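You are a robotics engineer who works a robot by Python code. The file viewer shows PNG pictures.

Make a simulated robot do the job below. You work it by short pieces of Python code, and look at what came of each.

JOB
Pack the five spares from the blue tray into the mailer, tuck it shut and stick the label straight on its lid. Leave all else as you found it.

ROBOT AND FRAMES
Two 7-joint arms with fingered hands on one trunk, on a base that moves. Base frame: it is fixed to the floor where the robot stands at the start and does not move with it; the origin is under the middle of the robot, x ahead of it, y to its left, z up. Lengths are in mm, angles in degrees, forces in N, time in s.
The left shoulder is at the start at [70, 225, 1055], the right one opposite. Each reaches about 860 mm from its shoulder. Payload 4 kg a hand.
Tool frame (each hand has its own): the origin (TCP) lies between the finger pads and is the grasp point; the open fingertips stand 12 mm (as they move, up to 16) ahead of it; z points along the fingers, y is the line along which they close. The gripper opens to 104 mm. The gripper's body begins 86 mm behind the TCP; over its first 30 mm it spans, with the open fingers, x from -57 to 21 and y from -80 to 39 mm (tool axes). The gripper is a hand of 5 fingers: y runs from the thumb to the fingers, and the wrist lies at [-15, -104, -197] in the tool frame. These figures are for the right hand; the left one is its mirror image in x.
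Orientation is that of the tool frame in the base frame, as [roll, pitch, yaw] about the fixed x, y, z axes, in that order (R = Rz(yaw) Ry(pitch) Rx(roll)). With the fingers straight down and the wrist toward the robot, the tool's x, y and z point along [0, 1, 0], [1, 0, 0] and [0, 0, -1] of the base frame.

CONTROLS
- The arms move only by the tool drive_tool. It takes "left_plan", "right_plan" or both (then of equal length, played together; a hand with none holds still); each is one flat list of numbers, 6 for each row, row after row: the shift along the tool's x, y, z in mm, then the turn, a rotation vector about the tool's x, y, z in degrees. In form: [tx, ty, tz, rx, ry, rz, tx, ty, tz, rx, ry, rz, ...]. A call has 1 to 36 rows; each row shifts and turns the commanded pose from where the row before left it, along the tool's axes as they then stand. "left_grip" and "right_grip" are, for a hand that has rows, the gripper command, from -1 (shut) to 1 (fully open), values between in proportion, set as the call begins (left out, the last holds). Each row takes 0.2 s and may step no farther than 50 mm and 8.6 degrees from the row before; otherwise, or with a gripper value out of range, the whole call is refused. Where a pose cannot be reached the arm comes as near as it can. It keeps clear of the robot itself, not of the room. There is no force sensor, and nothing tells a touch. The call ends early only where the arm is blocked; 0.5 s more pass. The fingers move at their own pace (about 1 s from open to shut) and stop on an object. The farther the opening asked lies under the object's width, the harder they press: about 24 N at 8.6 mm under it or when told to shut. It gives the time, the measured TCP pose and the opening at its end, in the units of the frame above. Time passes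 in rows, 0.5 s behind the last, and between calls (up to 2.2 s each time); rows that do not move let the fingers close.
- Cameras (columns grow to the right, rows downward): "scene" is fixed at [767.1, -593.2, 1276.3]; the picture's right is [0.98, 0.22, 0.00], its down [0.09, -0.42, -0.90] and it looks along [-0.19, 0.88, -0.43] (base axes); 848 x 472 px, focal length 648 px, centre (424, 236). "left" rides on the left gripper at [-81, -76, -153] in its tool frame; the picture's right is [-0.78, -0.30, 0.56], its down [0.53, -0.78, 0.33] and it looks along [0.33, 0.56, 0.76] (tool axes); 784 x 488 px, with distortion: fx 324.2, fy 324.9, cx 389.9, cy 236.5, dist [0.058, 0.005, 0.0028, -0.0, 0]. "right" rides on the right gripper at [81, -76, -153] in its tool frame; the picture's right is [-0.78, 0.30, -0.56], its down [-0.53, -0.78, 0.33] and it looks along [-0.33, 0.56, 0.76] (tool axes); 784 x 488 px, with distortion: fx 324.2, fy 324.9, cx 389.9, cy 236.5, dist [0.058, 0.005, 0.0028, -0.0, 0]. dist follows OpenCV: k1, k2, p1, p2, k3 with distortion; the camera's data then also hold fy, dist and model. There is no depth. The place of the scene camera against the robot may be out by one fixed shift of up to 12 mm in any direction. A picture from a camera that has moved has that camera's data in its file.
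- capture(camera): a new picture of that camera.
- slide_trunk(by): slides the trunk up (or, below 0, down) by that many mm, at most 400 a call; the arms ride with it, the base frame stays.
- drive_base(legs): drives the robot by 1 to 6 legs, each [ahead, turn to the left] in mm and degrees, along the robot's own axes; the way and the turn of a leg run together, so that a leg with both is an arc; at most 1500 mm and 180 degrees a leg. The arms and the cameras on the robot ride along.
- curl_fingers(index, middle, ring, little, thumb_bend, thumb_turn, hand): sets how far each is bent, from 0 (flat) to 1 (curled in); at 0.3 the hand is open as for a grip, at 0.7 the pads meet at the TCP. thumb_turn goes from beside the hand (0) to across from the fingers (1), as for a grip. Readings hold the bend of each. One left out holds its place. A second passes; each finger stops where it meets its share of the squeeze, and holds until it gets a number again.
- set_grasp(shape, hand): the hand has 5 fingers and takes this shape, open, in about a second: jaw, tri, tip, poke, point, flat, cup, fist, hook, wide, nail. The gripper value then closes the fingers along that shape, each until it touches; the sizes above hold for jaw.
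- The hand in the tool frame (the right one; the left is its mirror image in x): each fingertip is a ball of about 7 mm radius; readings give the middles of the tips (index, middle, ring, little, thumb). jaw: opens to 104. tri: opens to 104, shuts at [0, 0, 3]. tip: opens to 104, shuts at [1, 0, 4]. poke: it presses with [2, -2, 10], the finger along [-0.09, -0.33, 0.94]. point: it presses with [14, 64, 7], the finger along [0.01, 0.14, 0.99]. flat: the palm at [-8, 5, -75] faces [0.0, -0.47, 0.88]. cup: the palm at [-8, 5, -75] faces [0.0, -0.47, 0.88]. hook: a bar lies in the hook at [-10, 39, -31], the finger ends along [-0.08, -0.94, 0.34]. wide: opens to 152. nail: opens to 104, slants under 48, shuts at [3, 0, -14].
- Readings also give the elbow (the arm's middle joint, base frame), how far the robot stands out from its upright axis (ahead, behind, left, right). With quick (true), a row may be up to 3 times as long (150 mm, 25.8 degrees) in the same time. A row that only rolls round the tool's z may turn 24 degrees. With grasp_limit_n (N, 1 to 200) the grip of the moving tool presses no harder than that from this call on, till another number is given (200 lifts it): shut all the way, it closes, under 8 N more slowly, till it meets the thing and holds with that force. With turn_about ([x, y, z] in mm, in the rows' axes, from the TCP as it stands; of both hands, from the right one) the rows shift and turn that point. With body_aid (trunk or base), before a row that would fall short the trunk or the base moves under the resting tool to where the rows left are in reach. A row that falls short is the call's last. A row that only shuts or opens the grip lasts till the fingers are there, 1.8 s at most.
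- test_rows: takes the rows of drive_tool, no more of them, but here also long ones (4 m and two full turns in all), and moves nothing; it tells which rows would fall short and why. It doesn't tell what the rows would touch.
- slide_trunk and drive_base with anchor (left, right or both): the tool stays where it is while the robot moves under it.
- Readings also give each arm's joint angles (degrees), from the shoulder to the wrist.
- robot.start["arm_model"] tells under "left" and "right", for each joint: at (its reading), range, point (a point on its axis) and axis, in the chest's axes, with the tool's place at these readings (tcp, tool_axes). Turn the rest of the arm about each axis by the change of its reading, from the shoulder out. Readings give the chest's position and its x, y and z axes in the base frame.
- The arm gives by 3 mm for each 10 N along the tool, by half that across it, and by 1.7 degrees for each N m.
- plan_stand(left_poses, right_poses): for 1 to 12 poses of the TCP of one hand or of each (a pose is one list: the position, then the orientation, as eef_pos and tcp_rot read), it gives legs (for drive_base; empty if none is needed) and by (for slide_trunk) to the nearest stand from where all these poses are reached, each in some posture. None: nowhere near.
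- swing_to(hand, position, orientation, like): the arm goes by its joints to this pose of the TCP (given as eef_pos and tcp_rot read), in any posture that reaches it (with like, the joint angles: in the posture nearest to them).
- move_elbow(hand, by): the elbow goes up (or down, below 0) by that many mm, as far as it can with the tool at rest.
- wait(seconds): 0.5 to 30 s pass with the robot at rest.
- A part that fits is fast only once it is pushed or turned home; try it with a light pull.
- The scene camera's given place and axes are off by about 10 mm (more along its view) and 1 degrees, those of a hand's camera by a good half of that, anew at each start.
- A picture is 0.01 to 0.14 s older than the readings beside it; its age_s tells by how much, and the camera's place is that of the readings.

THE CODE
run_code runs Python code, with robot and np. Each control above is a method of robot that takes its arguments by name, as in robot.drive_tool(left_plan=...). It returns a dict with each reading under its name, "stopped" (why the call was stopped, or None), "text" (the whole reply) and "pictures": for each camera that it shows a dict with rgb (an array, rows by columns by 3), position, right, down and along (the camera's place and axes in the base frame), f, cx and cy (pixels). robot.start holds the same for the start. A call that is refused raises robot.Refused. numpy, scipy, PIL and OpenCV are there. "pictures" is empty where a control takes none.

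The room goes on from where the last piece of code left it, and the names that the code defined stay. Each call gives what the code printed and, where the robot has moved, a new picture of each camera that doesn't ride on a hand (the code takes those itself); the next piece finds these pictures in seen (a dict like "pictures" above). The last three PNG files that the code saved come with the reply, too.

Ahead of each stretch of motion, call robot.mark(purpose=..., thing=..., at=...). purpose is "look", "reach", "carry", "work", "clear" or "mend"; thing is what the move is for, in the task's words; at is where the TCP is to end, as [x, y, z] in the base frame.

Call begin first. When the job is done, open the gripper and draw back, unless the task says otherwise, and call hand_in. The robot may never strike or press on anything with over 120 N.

Request:
begin()

```text
The code runs in /workdir/runs/start0.
time_s: 0.0
left_eef_pos: [520.8, 196.1, 1007.2]
left_tcp_rot: [180.0, -0.1, 90.1]
left_width: 103.7
left_shape: jaw
left_bend: [0.3, 0.3, 0.3, 0.3, 0.3, 0.97]
left_fingertips: [[-6.2, 58.1, 2.8], [10.7, 59.1, 4.2], [28.2, 60.0, -0.3], [43.0, 56.7, -19.1], [0.4, -60.1, 2.0]]
left_joint angles: [72.4, 37.5, -36.7, 115.0, 55.3, -115.2, 49.4]
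left_elbow: [331.8, 416.3, 989.0]
right_eef_pos: [453.5, -238.8, 982.0]
right_tcp_rot: [179.9, 0.1, 89.9]
right_width: 103.8
right_shape: jaw
right_bend: [0.3, 0.3, 0.3, 0.3, 0.3, 0.97]
right_fingertips: [[6.5, 58.5, 2.7], [-10.6, 58.8, 4.6], [-28.1, 59.3, -0.1], [-42.7, 57.3, -18.5], [0.2, -58.8, 1.7]]
right_joint angles: [62.4, 49.7, -27.7, 130.3, 63.4, -115.1, 52.9]
right_elbow: [273.9, -472.4, 969.3]
trunk travel left (down, up): [-550.0, 390.0]
robot x, y, heading: [-0.6, 0.0, -0.3]
stands out: [597.0, 270.0, 495.0, 550.0]
chest position: [0.9, -0.4, 1054.2]
chest axes: [[1.0, 0.0, -0.0002], [0.0, 1.0, 0.0], [0.0002, 0.0, 1.0]]
at 0 s; pictures: scene
```

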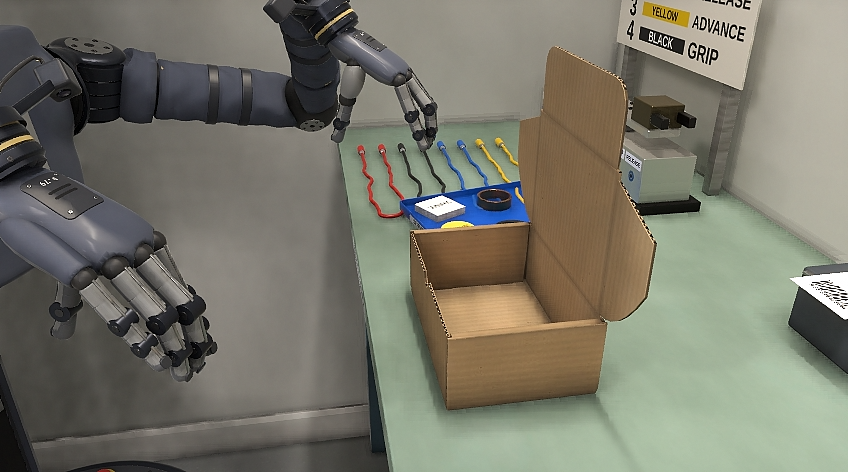

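```python
from PIL import Image
import json
def save(p,name,scale=1):
    im=Image.fromarray(p['rgb'])
    if scale!=1: im=im.resize((int(im.width*scale),int(im.height*scale)),Image.LANCZOS)
    im.save(name)
pics={}
for c in ['scene','left','right']:
    r=robot.capture(camera=c)
    p=r['pictures'][c]; pics[c]=p
    print(c,{k:v for k,v in p.items() if k!='rgb'})
    save(p,c+'0.png',2)
print(robot.start.keys())
print(robot.start['arm_model'])
print(robot.start['text'])
```

```text
scene {'position': array([ 767.1, -593.2, 1276.3]), 'right': array([0.9766, 0.2152, 0.    ]), 'down': array([ 0.0929, -0.4218, -0.9019]), 'along': array([-0.1941,  0.8808, -0.4319]), 'f': 648.4, 'cx': 424.0, 'cy': 236.0, 'age_s': 0.084}
left {'position': array([ 444.6,  114.2, 1160.3]), 'right': array([-0.2949, -0.7762, -0.5572]), 'down': array([-0.7774,  0.5339, -0.3325]), 'along': array([ 0.5557,  0.3351, -0.7609]), 'f': 324.2, 'cx': 389.9, 'cy': 236.5, 'fy': 324.9, 'dist': array([ 0.058 ,  0.005 ,  0.0028, -0.    ,  0.    ]), 'model': 'radial', 'age_s': 0.018}
right {'position': array([ 377.5, -157.6, 1134.4]), 'right': array([ 0.2976, -0.7754,  0.5571]), 'down': array([-0.7766, -0.536 , -0.3312]), 'along': array([ 0.5553, -0.3341, -0.7616]), 'f': 324.2, 'cx': 389.9, 'cy': 236.5, 'fy': 324.9, 'dist': array([ 0.058 ,  0.005 ,  0.0028, -0.    ,  0.    ]), 'model': 'radial', 'age_s': 0.022}
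dict_keys(['stopped', 'text', 'time_s', 'left_eef_pos', 'left_tcp_rot', 'left_width', 'left_shape', 'left_bend', 'left_fingertips', 'left_joint angles', 'left_elbow', 'right_eef_pos', 'right_tcp_rot', 'right_width', 'right_shape', 'right_bend', 'right_fingertips', 'right_joint angles', 'right_elbow', 'trunk travel left (down, up)', 'robot x, y, heading', 'stands out', 'chest position', 'chest axes', 'pictures', 'arm_model'])
{'left': {'at': [72.39, 37.54, -36.73, 115.05, 55.33, -115.17, 49.43], 'range': [[-66.0, 170.0], [-23.0, 147.0], [-147.0, 147.0], [2.0, 144.0], [-164.0, 164.0], [-115.0, 115.0], [-172.0, 172.0]], 'point': [[69.8, 155.0, 0.1], [69.8, 225.0, 0.1], [144.6, 285.3, -23.7], [331.0, 416.6, -66.0], [371.0, 355.4, 4.1], [416.1, 210.5, 150.3], [449.2, 210.5, 106.4]], 'axis': [[0.0, -1.0, 0.0], [0.3023, 0.0, 0.9532], [-0.7558, -0.6094, 0.2397], [0.2847, -0.6355, -0.7177], [-0.2142, 0.6876, -0.6938], [-0.6065, -0.6504, -0.4574], [-0.6019, -0.0003, 0.7986]], 'slides': [False, False, False, False, False, False, False], 'tcp': [520.6, 195.6, -46.9], 'tool_axes': [[-0.0002, 1.0, 0.0002], [1.0, 0.0002, 0.0001], [0.0001, 0.0002, -1.0]]}, 'right': {'at': [62.44, 49.7, -27.66, 130.29, 63.36, -115.11, 52.9], 'range': [[-66.0, 170.0], [-23.0, 147.0], [-147.0, 147.0], [2.0, 144.0], [-164.0, 164.0], [-115.0, 115.0], [-172.0, 172.0]], 'point': [[69.8, -155.0, 0.1], [69.8, -225.0, 0.1], [126.6, -300.5, -29.5], [273.5, -470.6, -86.2], [309.6, -406.8, -16.5], [347.8, -254.5, 124.2], [380.9, -254.5, 80.3]], 'axis': [[0.0, -1.0, 0.0], [-0.4625, 0.0, -0.8866], [0.5735, -0.7626, -0.2991], [-0.3842, -0.5729, 0.724], [0.1811, 0.7222, 0.6676], [0.6369, -0.6034, 0.4799], [0.6017, -0.0002, -0.7987]], 'slides': [False, False, False, False, False, False, False], 'tcp': [452.2, -239.6, -73.0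], 'tool_axes': [[0.0002, 1.0, -0.0001], [1.0, -0.0002, -0.0001], [-0.0001, -0.0001, -1.0]]}}
time_s: 0.0
left_eef_pos: [520.8, 196.1, 1007.2]
left_tcp_rot: [180.0, -0.1, 90.1]
left_width: 103.7
left_shape: jaw
left_bend: [0.3, 0.3, 0.3, 0.3, 0.3, 0.97]
left_fingertips: [[-6.2, 58.1, 2.8], [10.7, 59.1, 4.2], [28.2, 60.0, -0.3], [43.0, 56.7, -19.1], [0.4, -60.1, 2.0]]
left_joint angles: [72.4, 37.5, -36.7, 115.0, 55.3, -115.2, 49.4]
left_elbow: [331.8, 416.3, 989.0]
right_eef_pos: [453.5, -238.8, 982.0]
right_tcp_rot: [179.9, 0.1, 89.9]
right_width: 103.8
right_shape: jaw
right_bend: [0.3, 0.3, 0.3, 0.3, 0.3, 0.97]
right_fingertips: [[6.5, 58.5, 2.7], [-10.6, 58.8, 4.6], [-28.1, 59.3, -0.1], [-42.7, 57.3, -18.5], [0.2, -58.8, 1.7]]
right_joint angles: [62.4, 49.7, -27.7, 130.3, 63.4, -115.1, 52.9]
right_elbow: [273.9, -472.4, 969.3]
trunk travel left (down, up): [-550.0, 390.0]
robot x, y, heading: [-0.6, 0.0, -0.3]
stands out: [597.0, 270.0, 495.0, 550.0]
chest position: [0.9, -0.4, 1054.2]
chest axes: [[1.0, 0.0, -0.0002], [0.0, 1.0, 0.0], [0.0002, 0.0, 1.0]]
at 0 s; pictures: scene0.png, left0.png, right0.png
```

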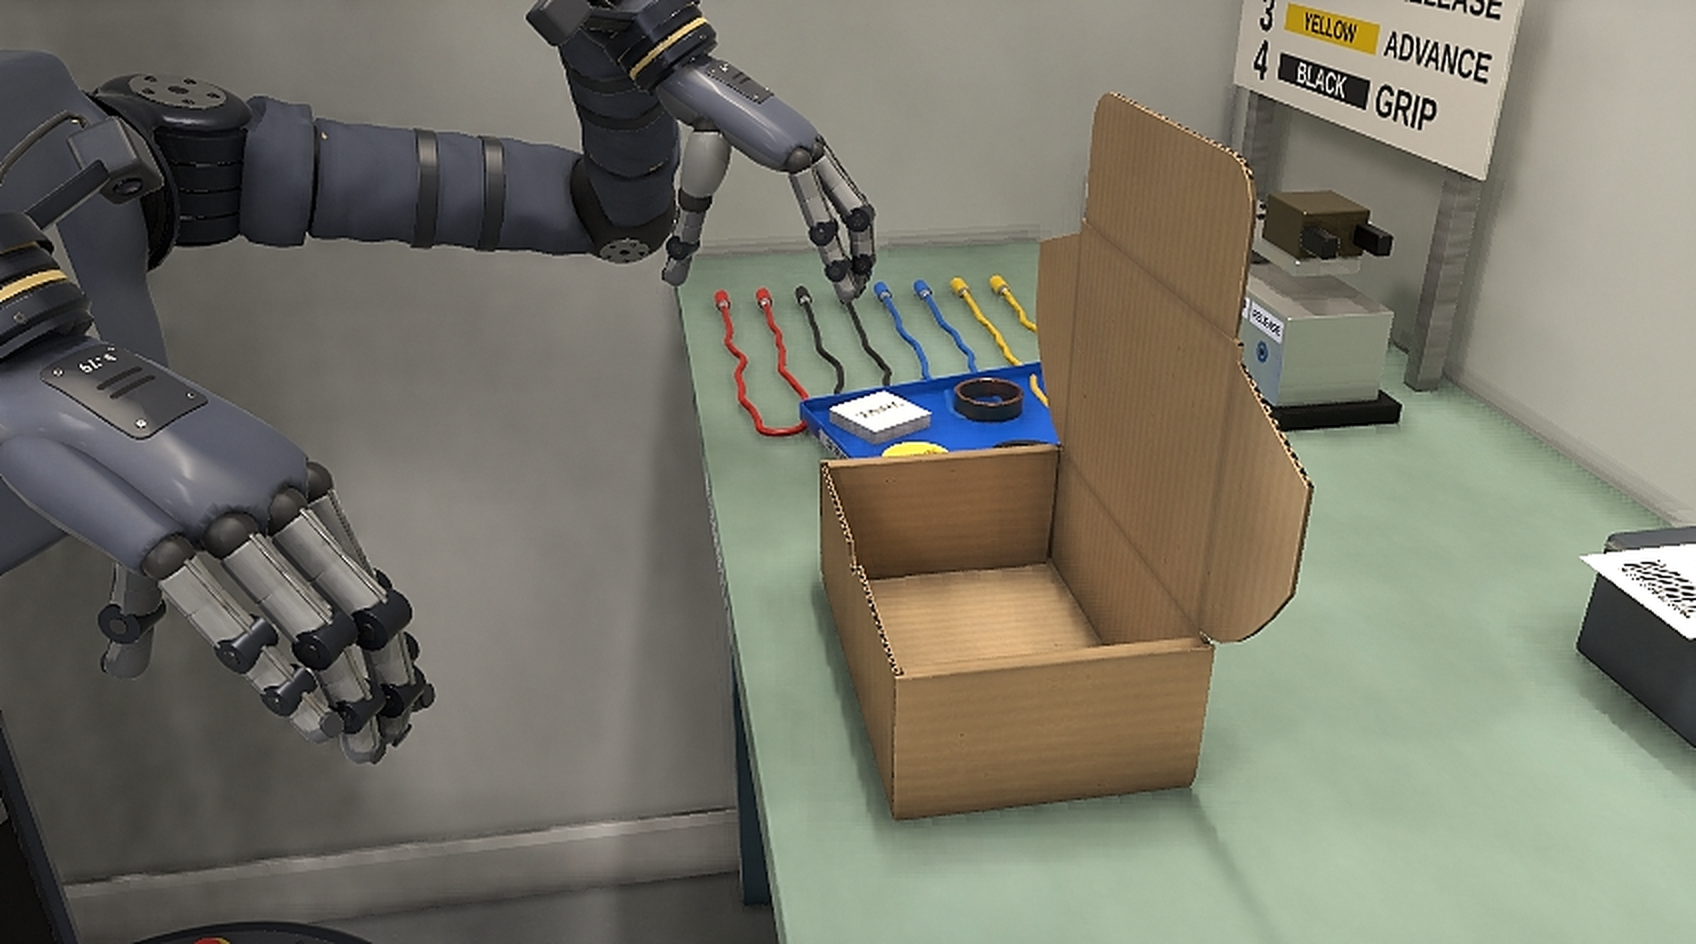

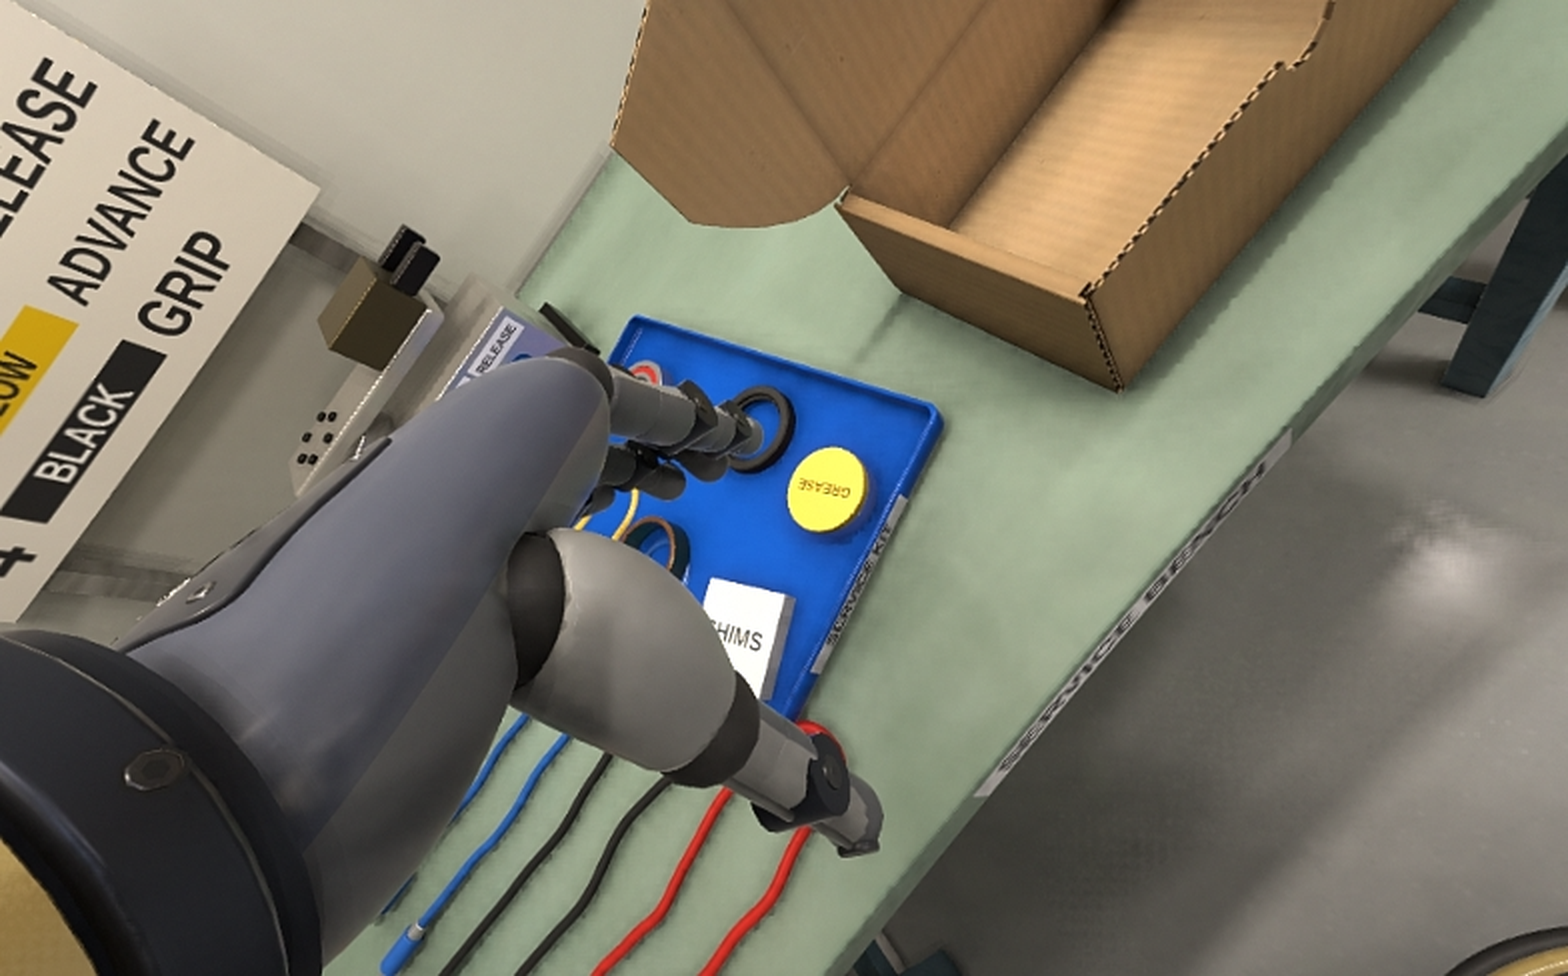

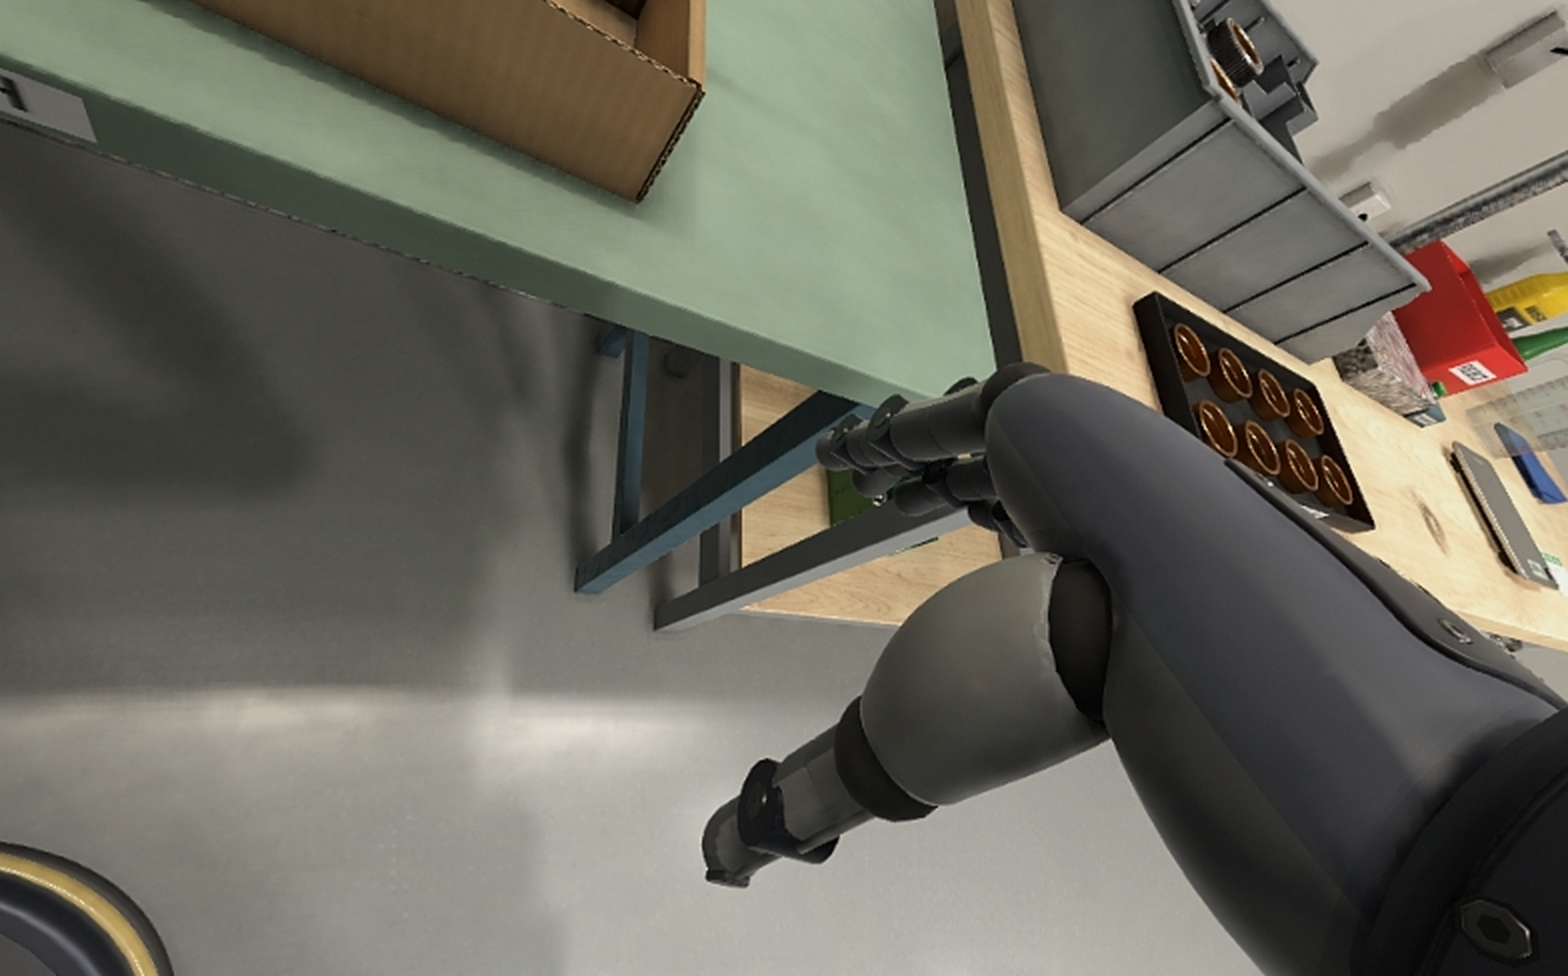

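```python
import cv2
from scipy.spatial.transform import Rotation as Rot
np.set_printoptions(precision=1,suppress=True,linewidth=150)
def crop(p,x0,y0,x1,y1,name,scale=4,grid=20):
    im=p['rgb'][y0:y1,x0:x1]
    im=cv2.resize(im,None,fx=scale,fy=scale,interpolation=cv2.INTER_CUBIC)
    im=np.ascontiguousarray(im)
    if grid:
        for x in range((x0//grid+1)*grid,x1,grid):
            X=int((x-x0+0.5)*scale); cv2.line(im,(X,0),(X,8),(255,0,0),1); cv2.putText(im,str(x),(X-12,20),cv2.FONT_HERSHEY_SIMPLEX,0.4,(255,0,0),1)
        for y in range((y0//grid+1)*grid,y1,grid):
            Y=int((y-y0+0.5)*scale); cv2.line(im,(0,Y),(8,Y),(255,0,0),1); cv2.putText(im,str(y),(10,Y+4),cv2.FONT_HERSHEY_SIMPLEX,0.4,(255,0,0),1)
    Image.fromarray(im).save(name)
def KD(p):
    K=np.array([[p['f'],0,p['cx']],[0,p.get('fy',p['f']),p['cy']],[0,0,1.]])
    return K,np.array(p.get('dist',np.zeros(5)),float)
def ray(p,u,v):
    K,D=KD(p)
    n=cv2.undistortPoints(np.array([[[u,v]]],float),K,D)[0,0]
    d=p['right']*n[0]+p['down']*n[1]+p['along']
    return np.array(p['position'],float),d/np.linalg.norm(d)
def onz(p,u,v,z):
    o,d=ray(p,u,v); return o+d*(z-o[2])/d[2]
def proj(p,P):
    K,D=KD(p); P=np.atleast_2d(np.array(P,float))-p['position']
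    C=np.stack([P@p['right'],P@p['down'],P@p['along']],1)
    return cv2.projectPoints(C,np.zeros(3),np.zeros(3),K,D)[0][:,0]
def tri(*obs):
    A=np.zeros((3,3));b=np.zeros(3);R=[]
    for p,u,v in obs:
        o,d=ray(p,u,v);M=np.eye(3)-np.outer(d,d);A+=M;b+=M@o;R.append((o,M))
    X=np.linalg.solve(A,b)
    return X,[round(float(np.linalg.norm(M@(X-o))),1) for o,M in R]
S0,L0,R0=pics['scene'],pics['left'],pics['right']
crop(S0,390,30,680,420,'a.png',4)
crop(L0,280,0,740,250,'b.png',4)
crop(L0,270,140,500,390,'c.png',5)
```

```text
at 0 s; pictures: a.png, b.png, c.png
```

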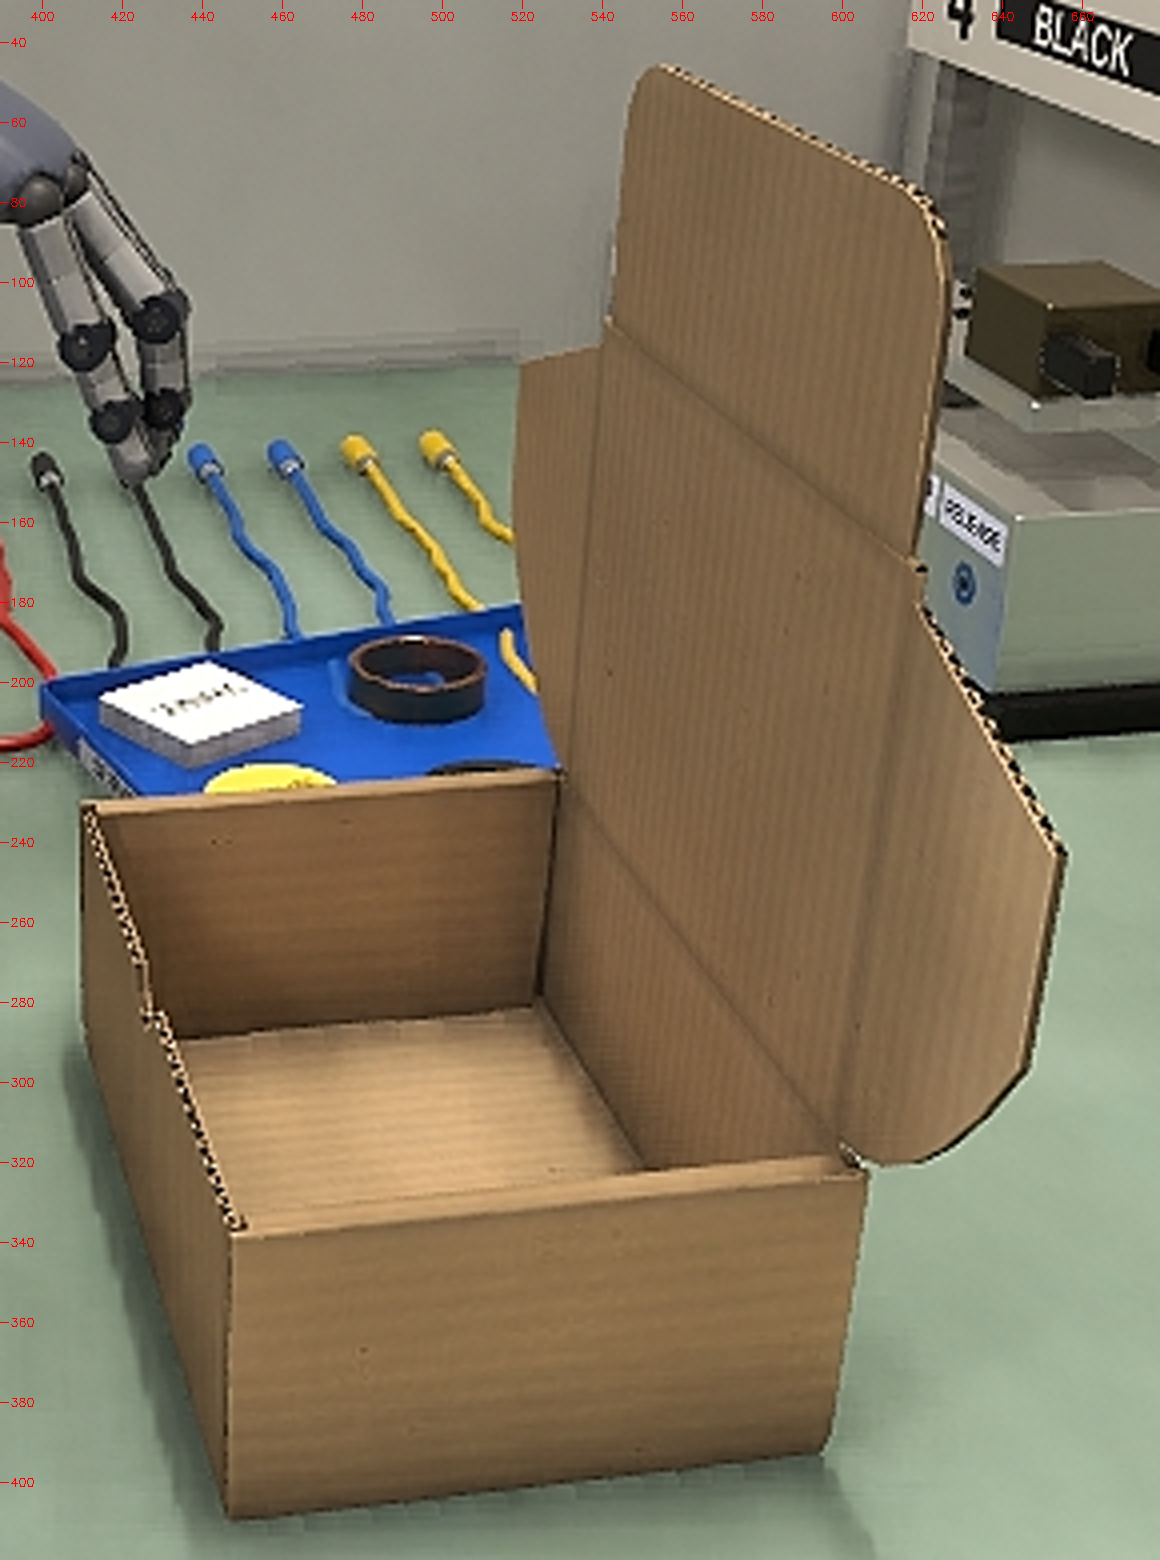

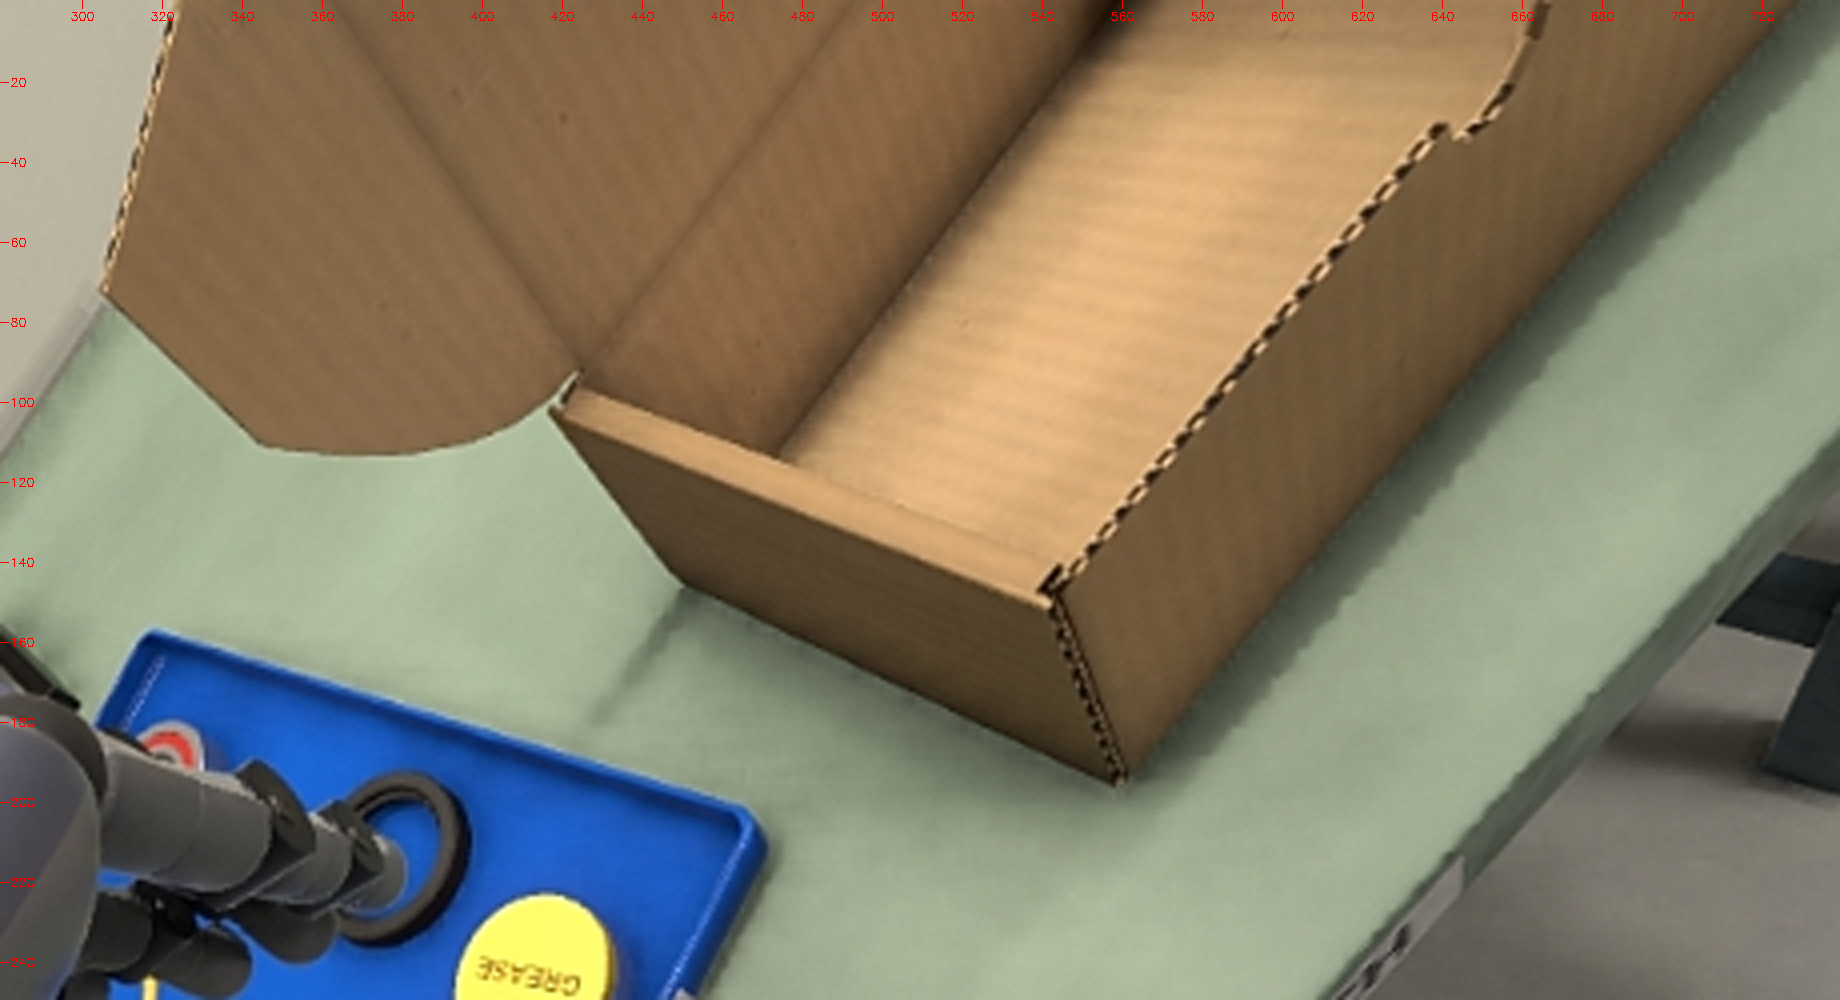

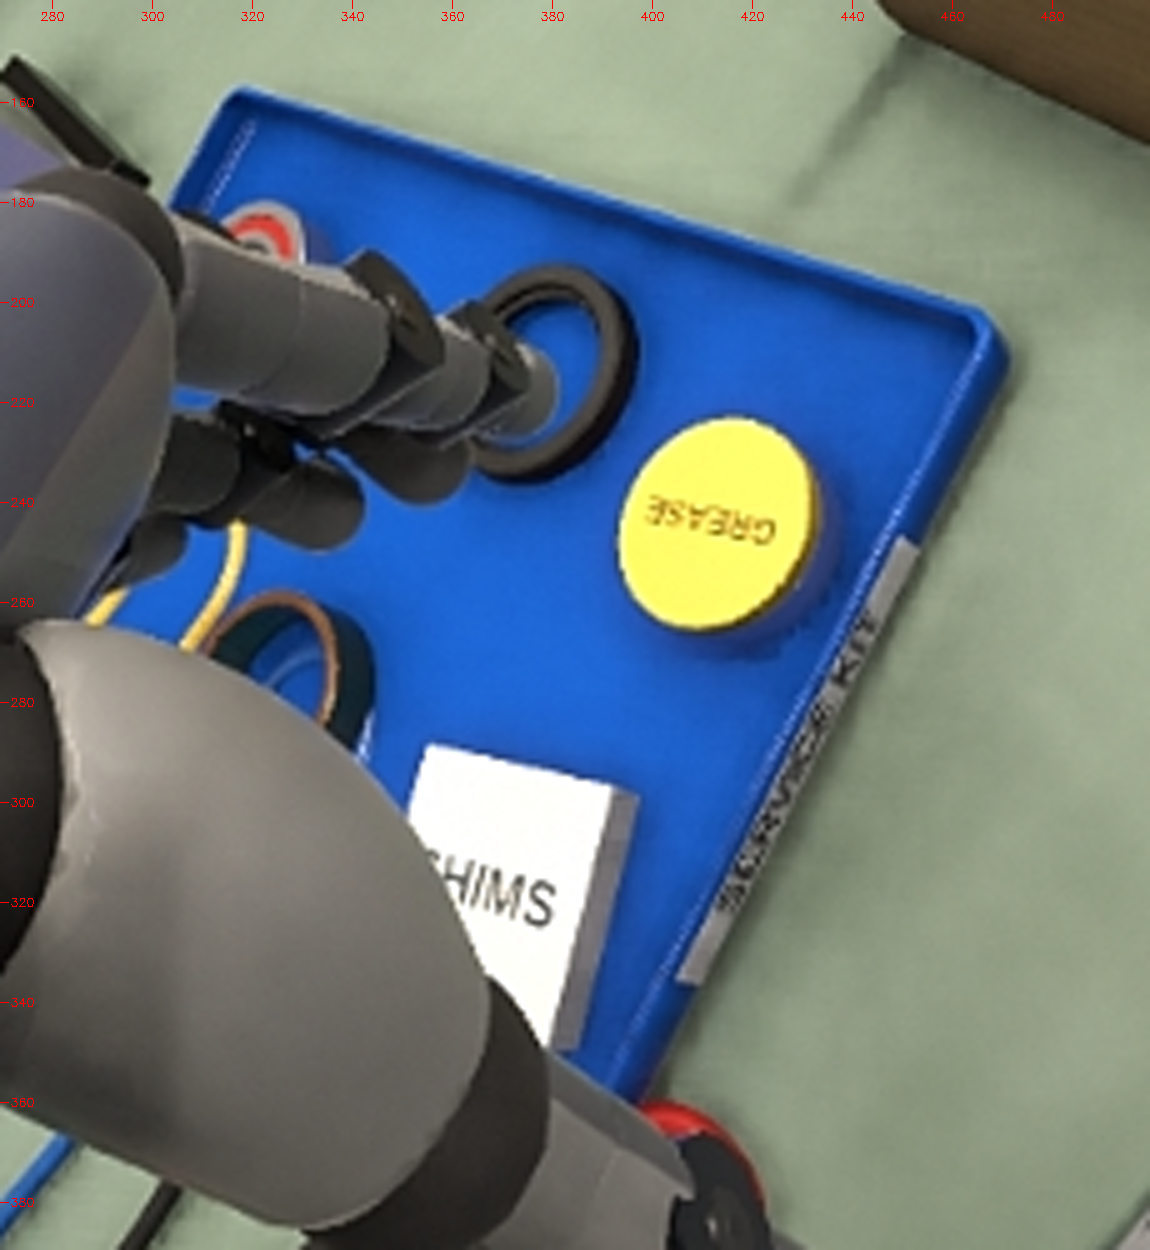

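```python
crop(R0,200,0,420,130,'a.png',6)
crop(S0,720,230,848,400,'b.png',7)
print('FL top',tri((S0,410,230),(L0,541.5,150.5)))
print('FL bot',tri((S0,411,290),(L0,559,196)))
print('BL top',tri((S0,529.5,222),(L0,417,102)))
print('FR top',tri((S0,447.5,338.5),(R0,352,45)))
print('FR bot',tri((S0,446.5,409),(R0,320,101)))
print('wing L tip',tri((S0,519.5,120.5),(L0,305,72)))
print('hinge L',tri((S0,531,222),(L0,424.5,93)))
print('shims corner',tri((S0,464.5,206),(L0,355.5,288.5)))
print('shims corner2',tri((S0,437.5,215),(L0,392,297)))
print('grease',tri((S0,457.5,226),(L0,413,244)))
print('ring',tri((S0,494,195),(L0,322,276)))
```

```text
FL top (array([595.3,  79.7, 947.6]), [7.5, 7.5])
FL bot (array([596.7,  78.9, 867.4]), [6.3, 6.3])
BL top (array([732.7, 134.4, 943.9]), [8.9, 8.9])
FR top (array([ 681.8, -132.3,  944.5]), [8.7, 8.7])
FR bot (array([ 681. , -132.5,  866.5]), [9.2, 9.2])
wing L tip (array([ 711. ,  186.2, 1052.7]), [9.8, 9.8])
hinge L (array([733.9, 124.2, 947.2]), [10.4, 10.4])
shims corner (array([624.7, 306.2, 884. ]), [10.1, 10.1])
shims corner2 (array([590.8, 263.8, 885.2]), [9.7, 9.7])
grease (array([628.1, 217.8, 890.9]), [10.4, 10.4])
ring (array([664.9, 347.8, 887.9]), [10.7, 10.7])
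at 0 s; pictures: a.png, b.png
```

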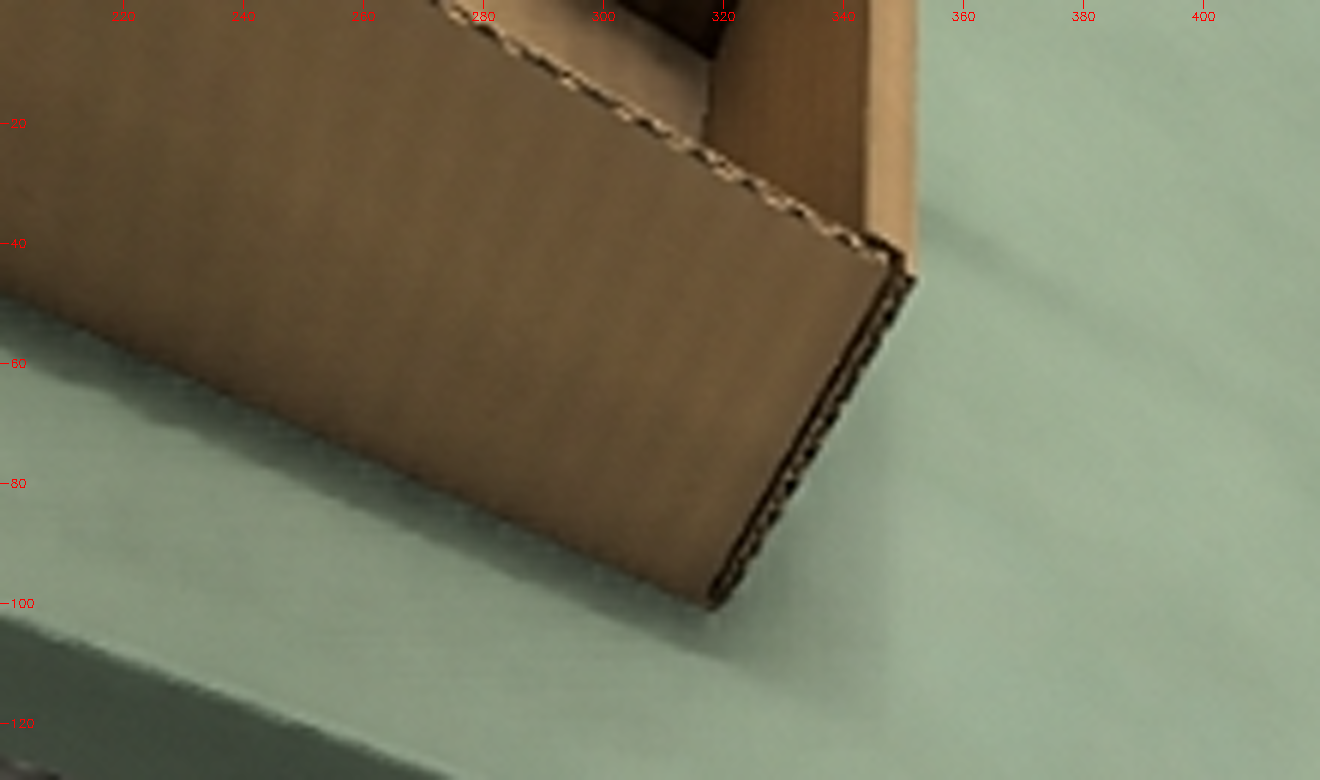

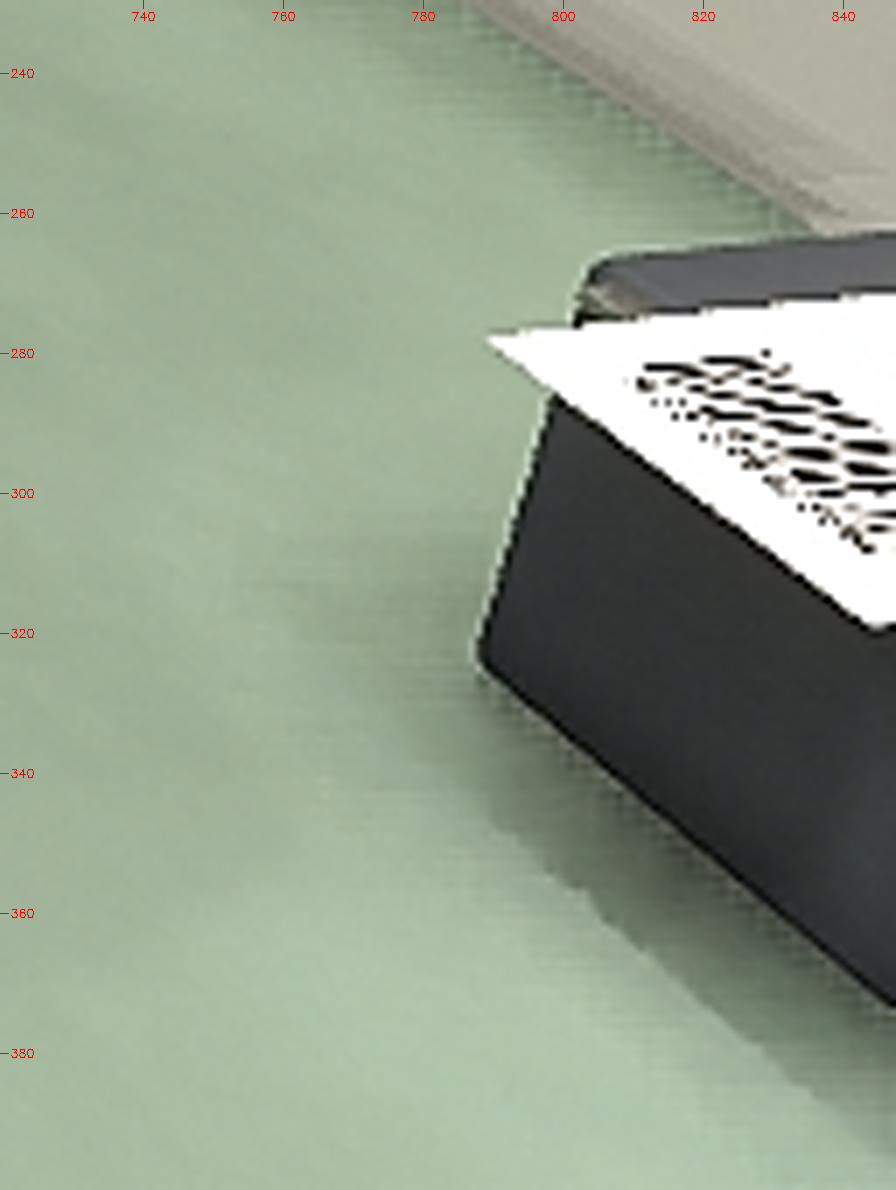

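```python
st=robot.start
def pose(r,h):
    return np.array(r[h+'_eef_pos'],float),Rot.from_euler('xyz',r[h+'_tcp_rot'],degrees=True).as_matrix()
def tips(r,h):
    p,R=pose(r,h); return p+np.array(r[h+'_fingertips'])@R.T
def overlay(p,pts,x0,y0,x1,y1,name,scale=5,lines=None,rad=None):
    im=np.ascontiguousarray(cv2.resize(p['rgb'][y0:y1,x0:x1],None,fx=scale,fy=scale,interpolation=cv2.INTER_CUBIC))
    g=20
    for x in range((x0//g+1)*g,x1,g):
        X=int((x-x0+0.5)*scale); cv2.line(im,(X,0),(X,8),(255,0,0),1); cv2.putText(im,str(x),(X-12,20),cv2.FONT_HERSHEY_SIMPLEX,0.4,(255,0,0),1)
    for y in range((y0//g+1)*g,y1,g):
        Y=int((y-y0+0.5)*scale); cv2.line(im,(0,Y),(8,Y),(255,0,0),1); cv2.putText(im,str(y),(10,Y+4),cv2.FONT_HERSHEY_SIMPLEX,0.4,(255,0,0),1)
    T=lambda uv:(int(round((uv[0]-x0+0.5)*scale)),int(round((uv[1]-y0+0.5)*scale)))
    if pts is not None and len(pts):
        for P,uv in zip(np.atleast_2d(pts),proj(p,pts)):
            cv2.circle(im,T(uv),2,(255,0,0),-1)
            if rad:
                d=(P-p['position'])@p['along']; cv2.circle(im,T(uv),int(rad*p['f']/d*scale),(255,255,0),1)
    for L in (lines or []):
        L=np.array(L,float); Q=np.concatenate([np.linspace(L[i],L[i+1],8) for i in range(len(L)-1)])
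        Q=Q[(Q-p['position'])@p['along']>20]
        if len(Q)<2: continue
        uv=proj(p,Q)
        for i in range(len(uv)-1):
            if np.abs(uv[i:i+2]).max()<3000: cv2.line(im,T(uv[i]),T(uv[i+1]),(0,255,255),1)
    Image.fromarray(im).save(name)
    return im
print(proj(S0,tips(st,'left')),proj(S0,tips(st,'right')))
a=overlay(S0,tips(st,'left'),300,40,460,180,'a.png',6,rad=7)
b=overlay(S0,tips(st,'right'),30,260,240,400,'b.png',6,rad=7)
Image.fromarray(np.concatenate([a,b],1)).save('a.png')
a=overlay(L0,tips(st,'left'),270,170,470,450,'c.png',4,rad=7)
b=overlay(R0,tips(st,'right'),330,170,530,450,'c.png',4,rad=7)
Image.fromarray(np.concatenate([a,b],1)).save('b.png')
import os; os.remove('c.png')
print(onz(S0,788.5,324,867))
```

```text
[[412.3 157.2]
 [416.  154.2]
 [419.5 147. ]
 [419.5 130.2]
 [327.9 149. ]] [[199.6 356.3]
 [188.4 371.9]
 [174.8 381.4]
 [155.8 372.5]
 [ 60.5 340.8]]
[1038.5  104.2  867. ]
at 0 s; pictures: b.png
```

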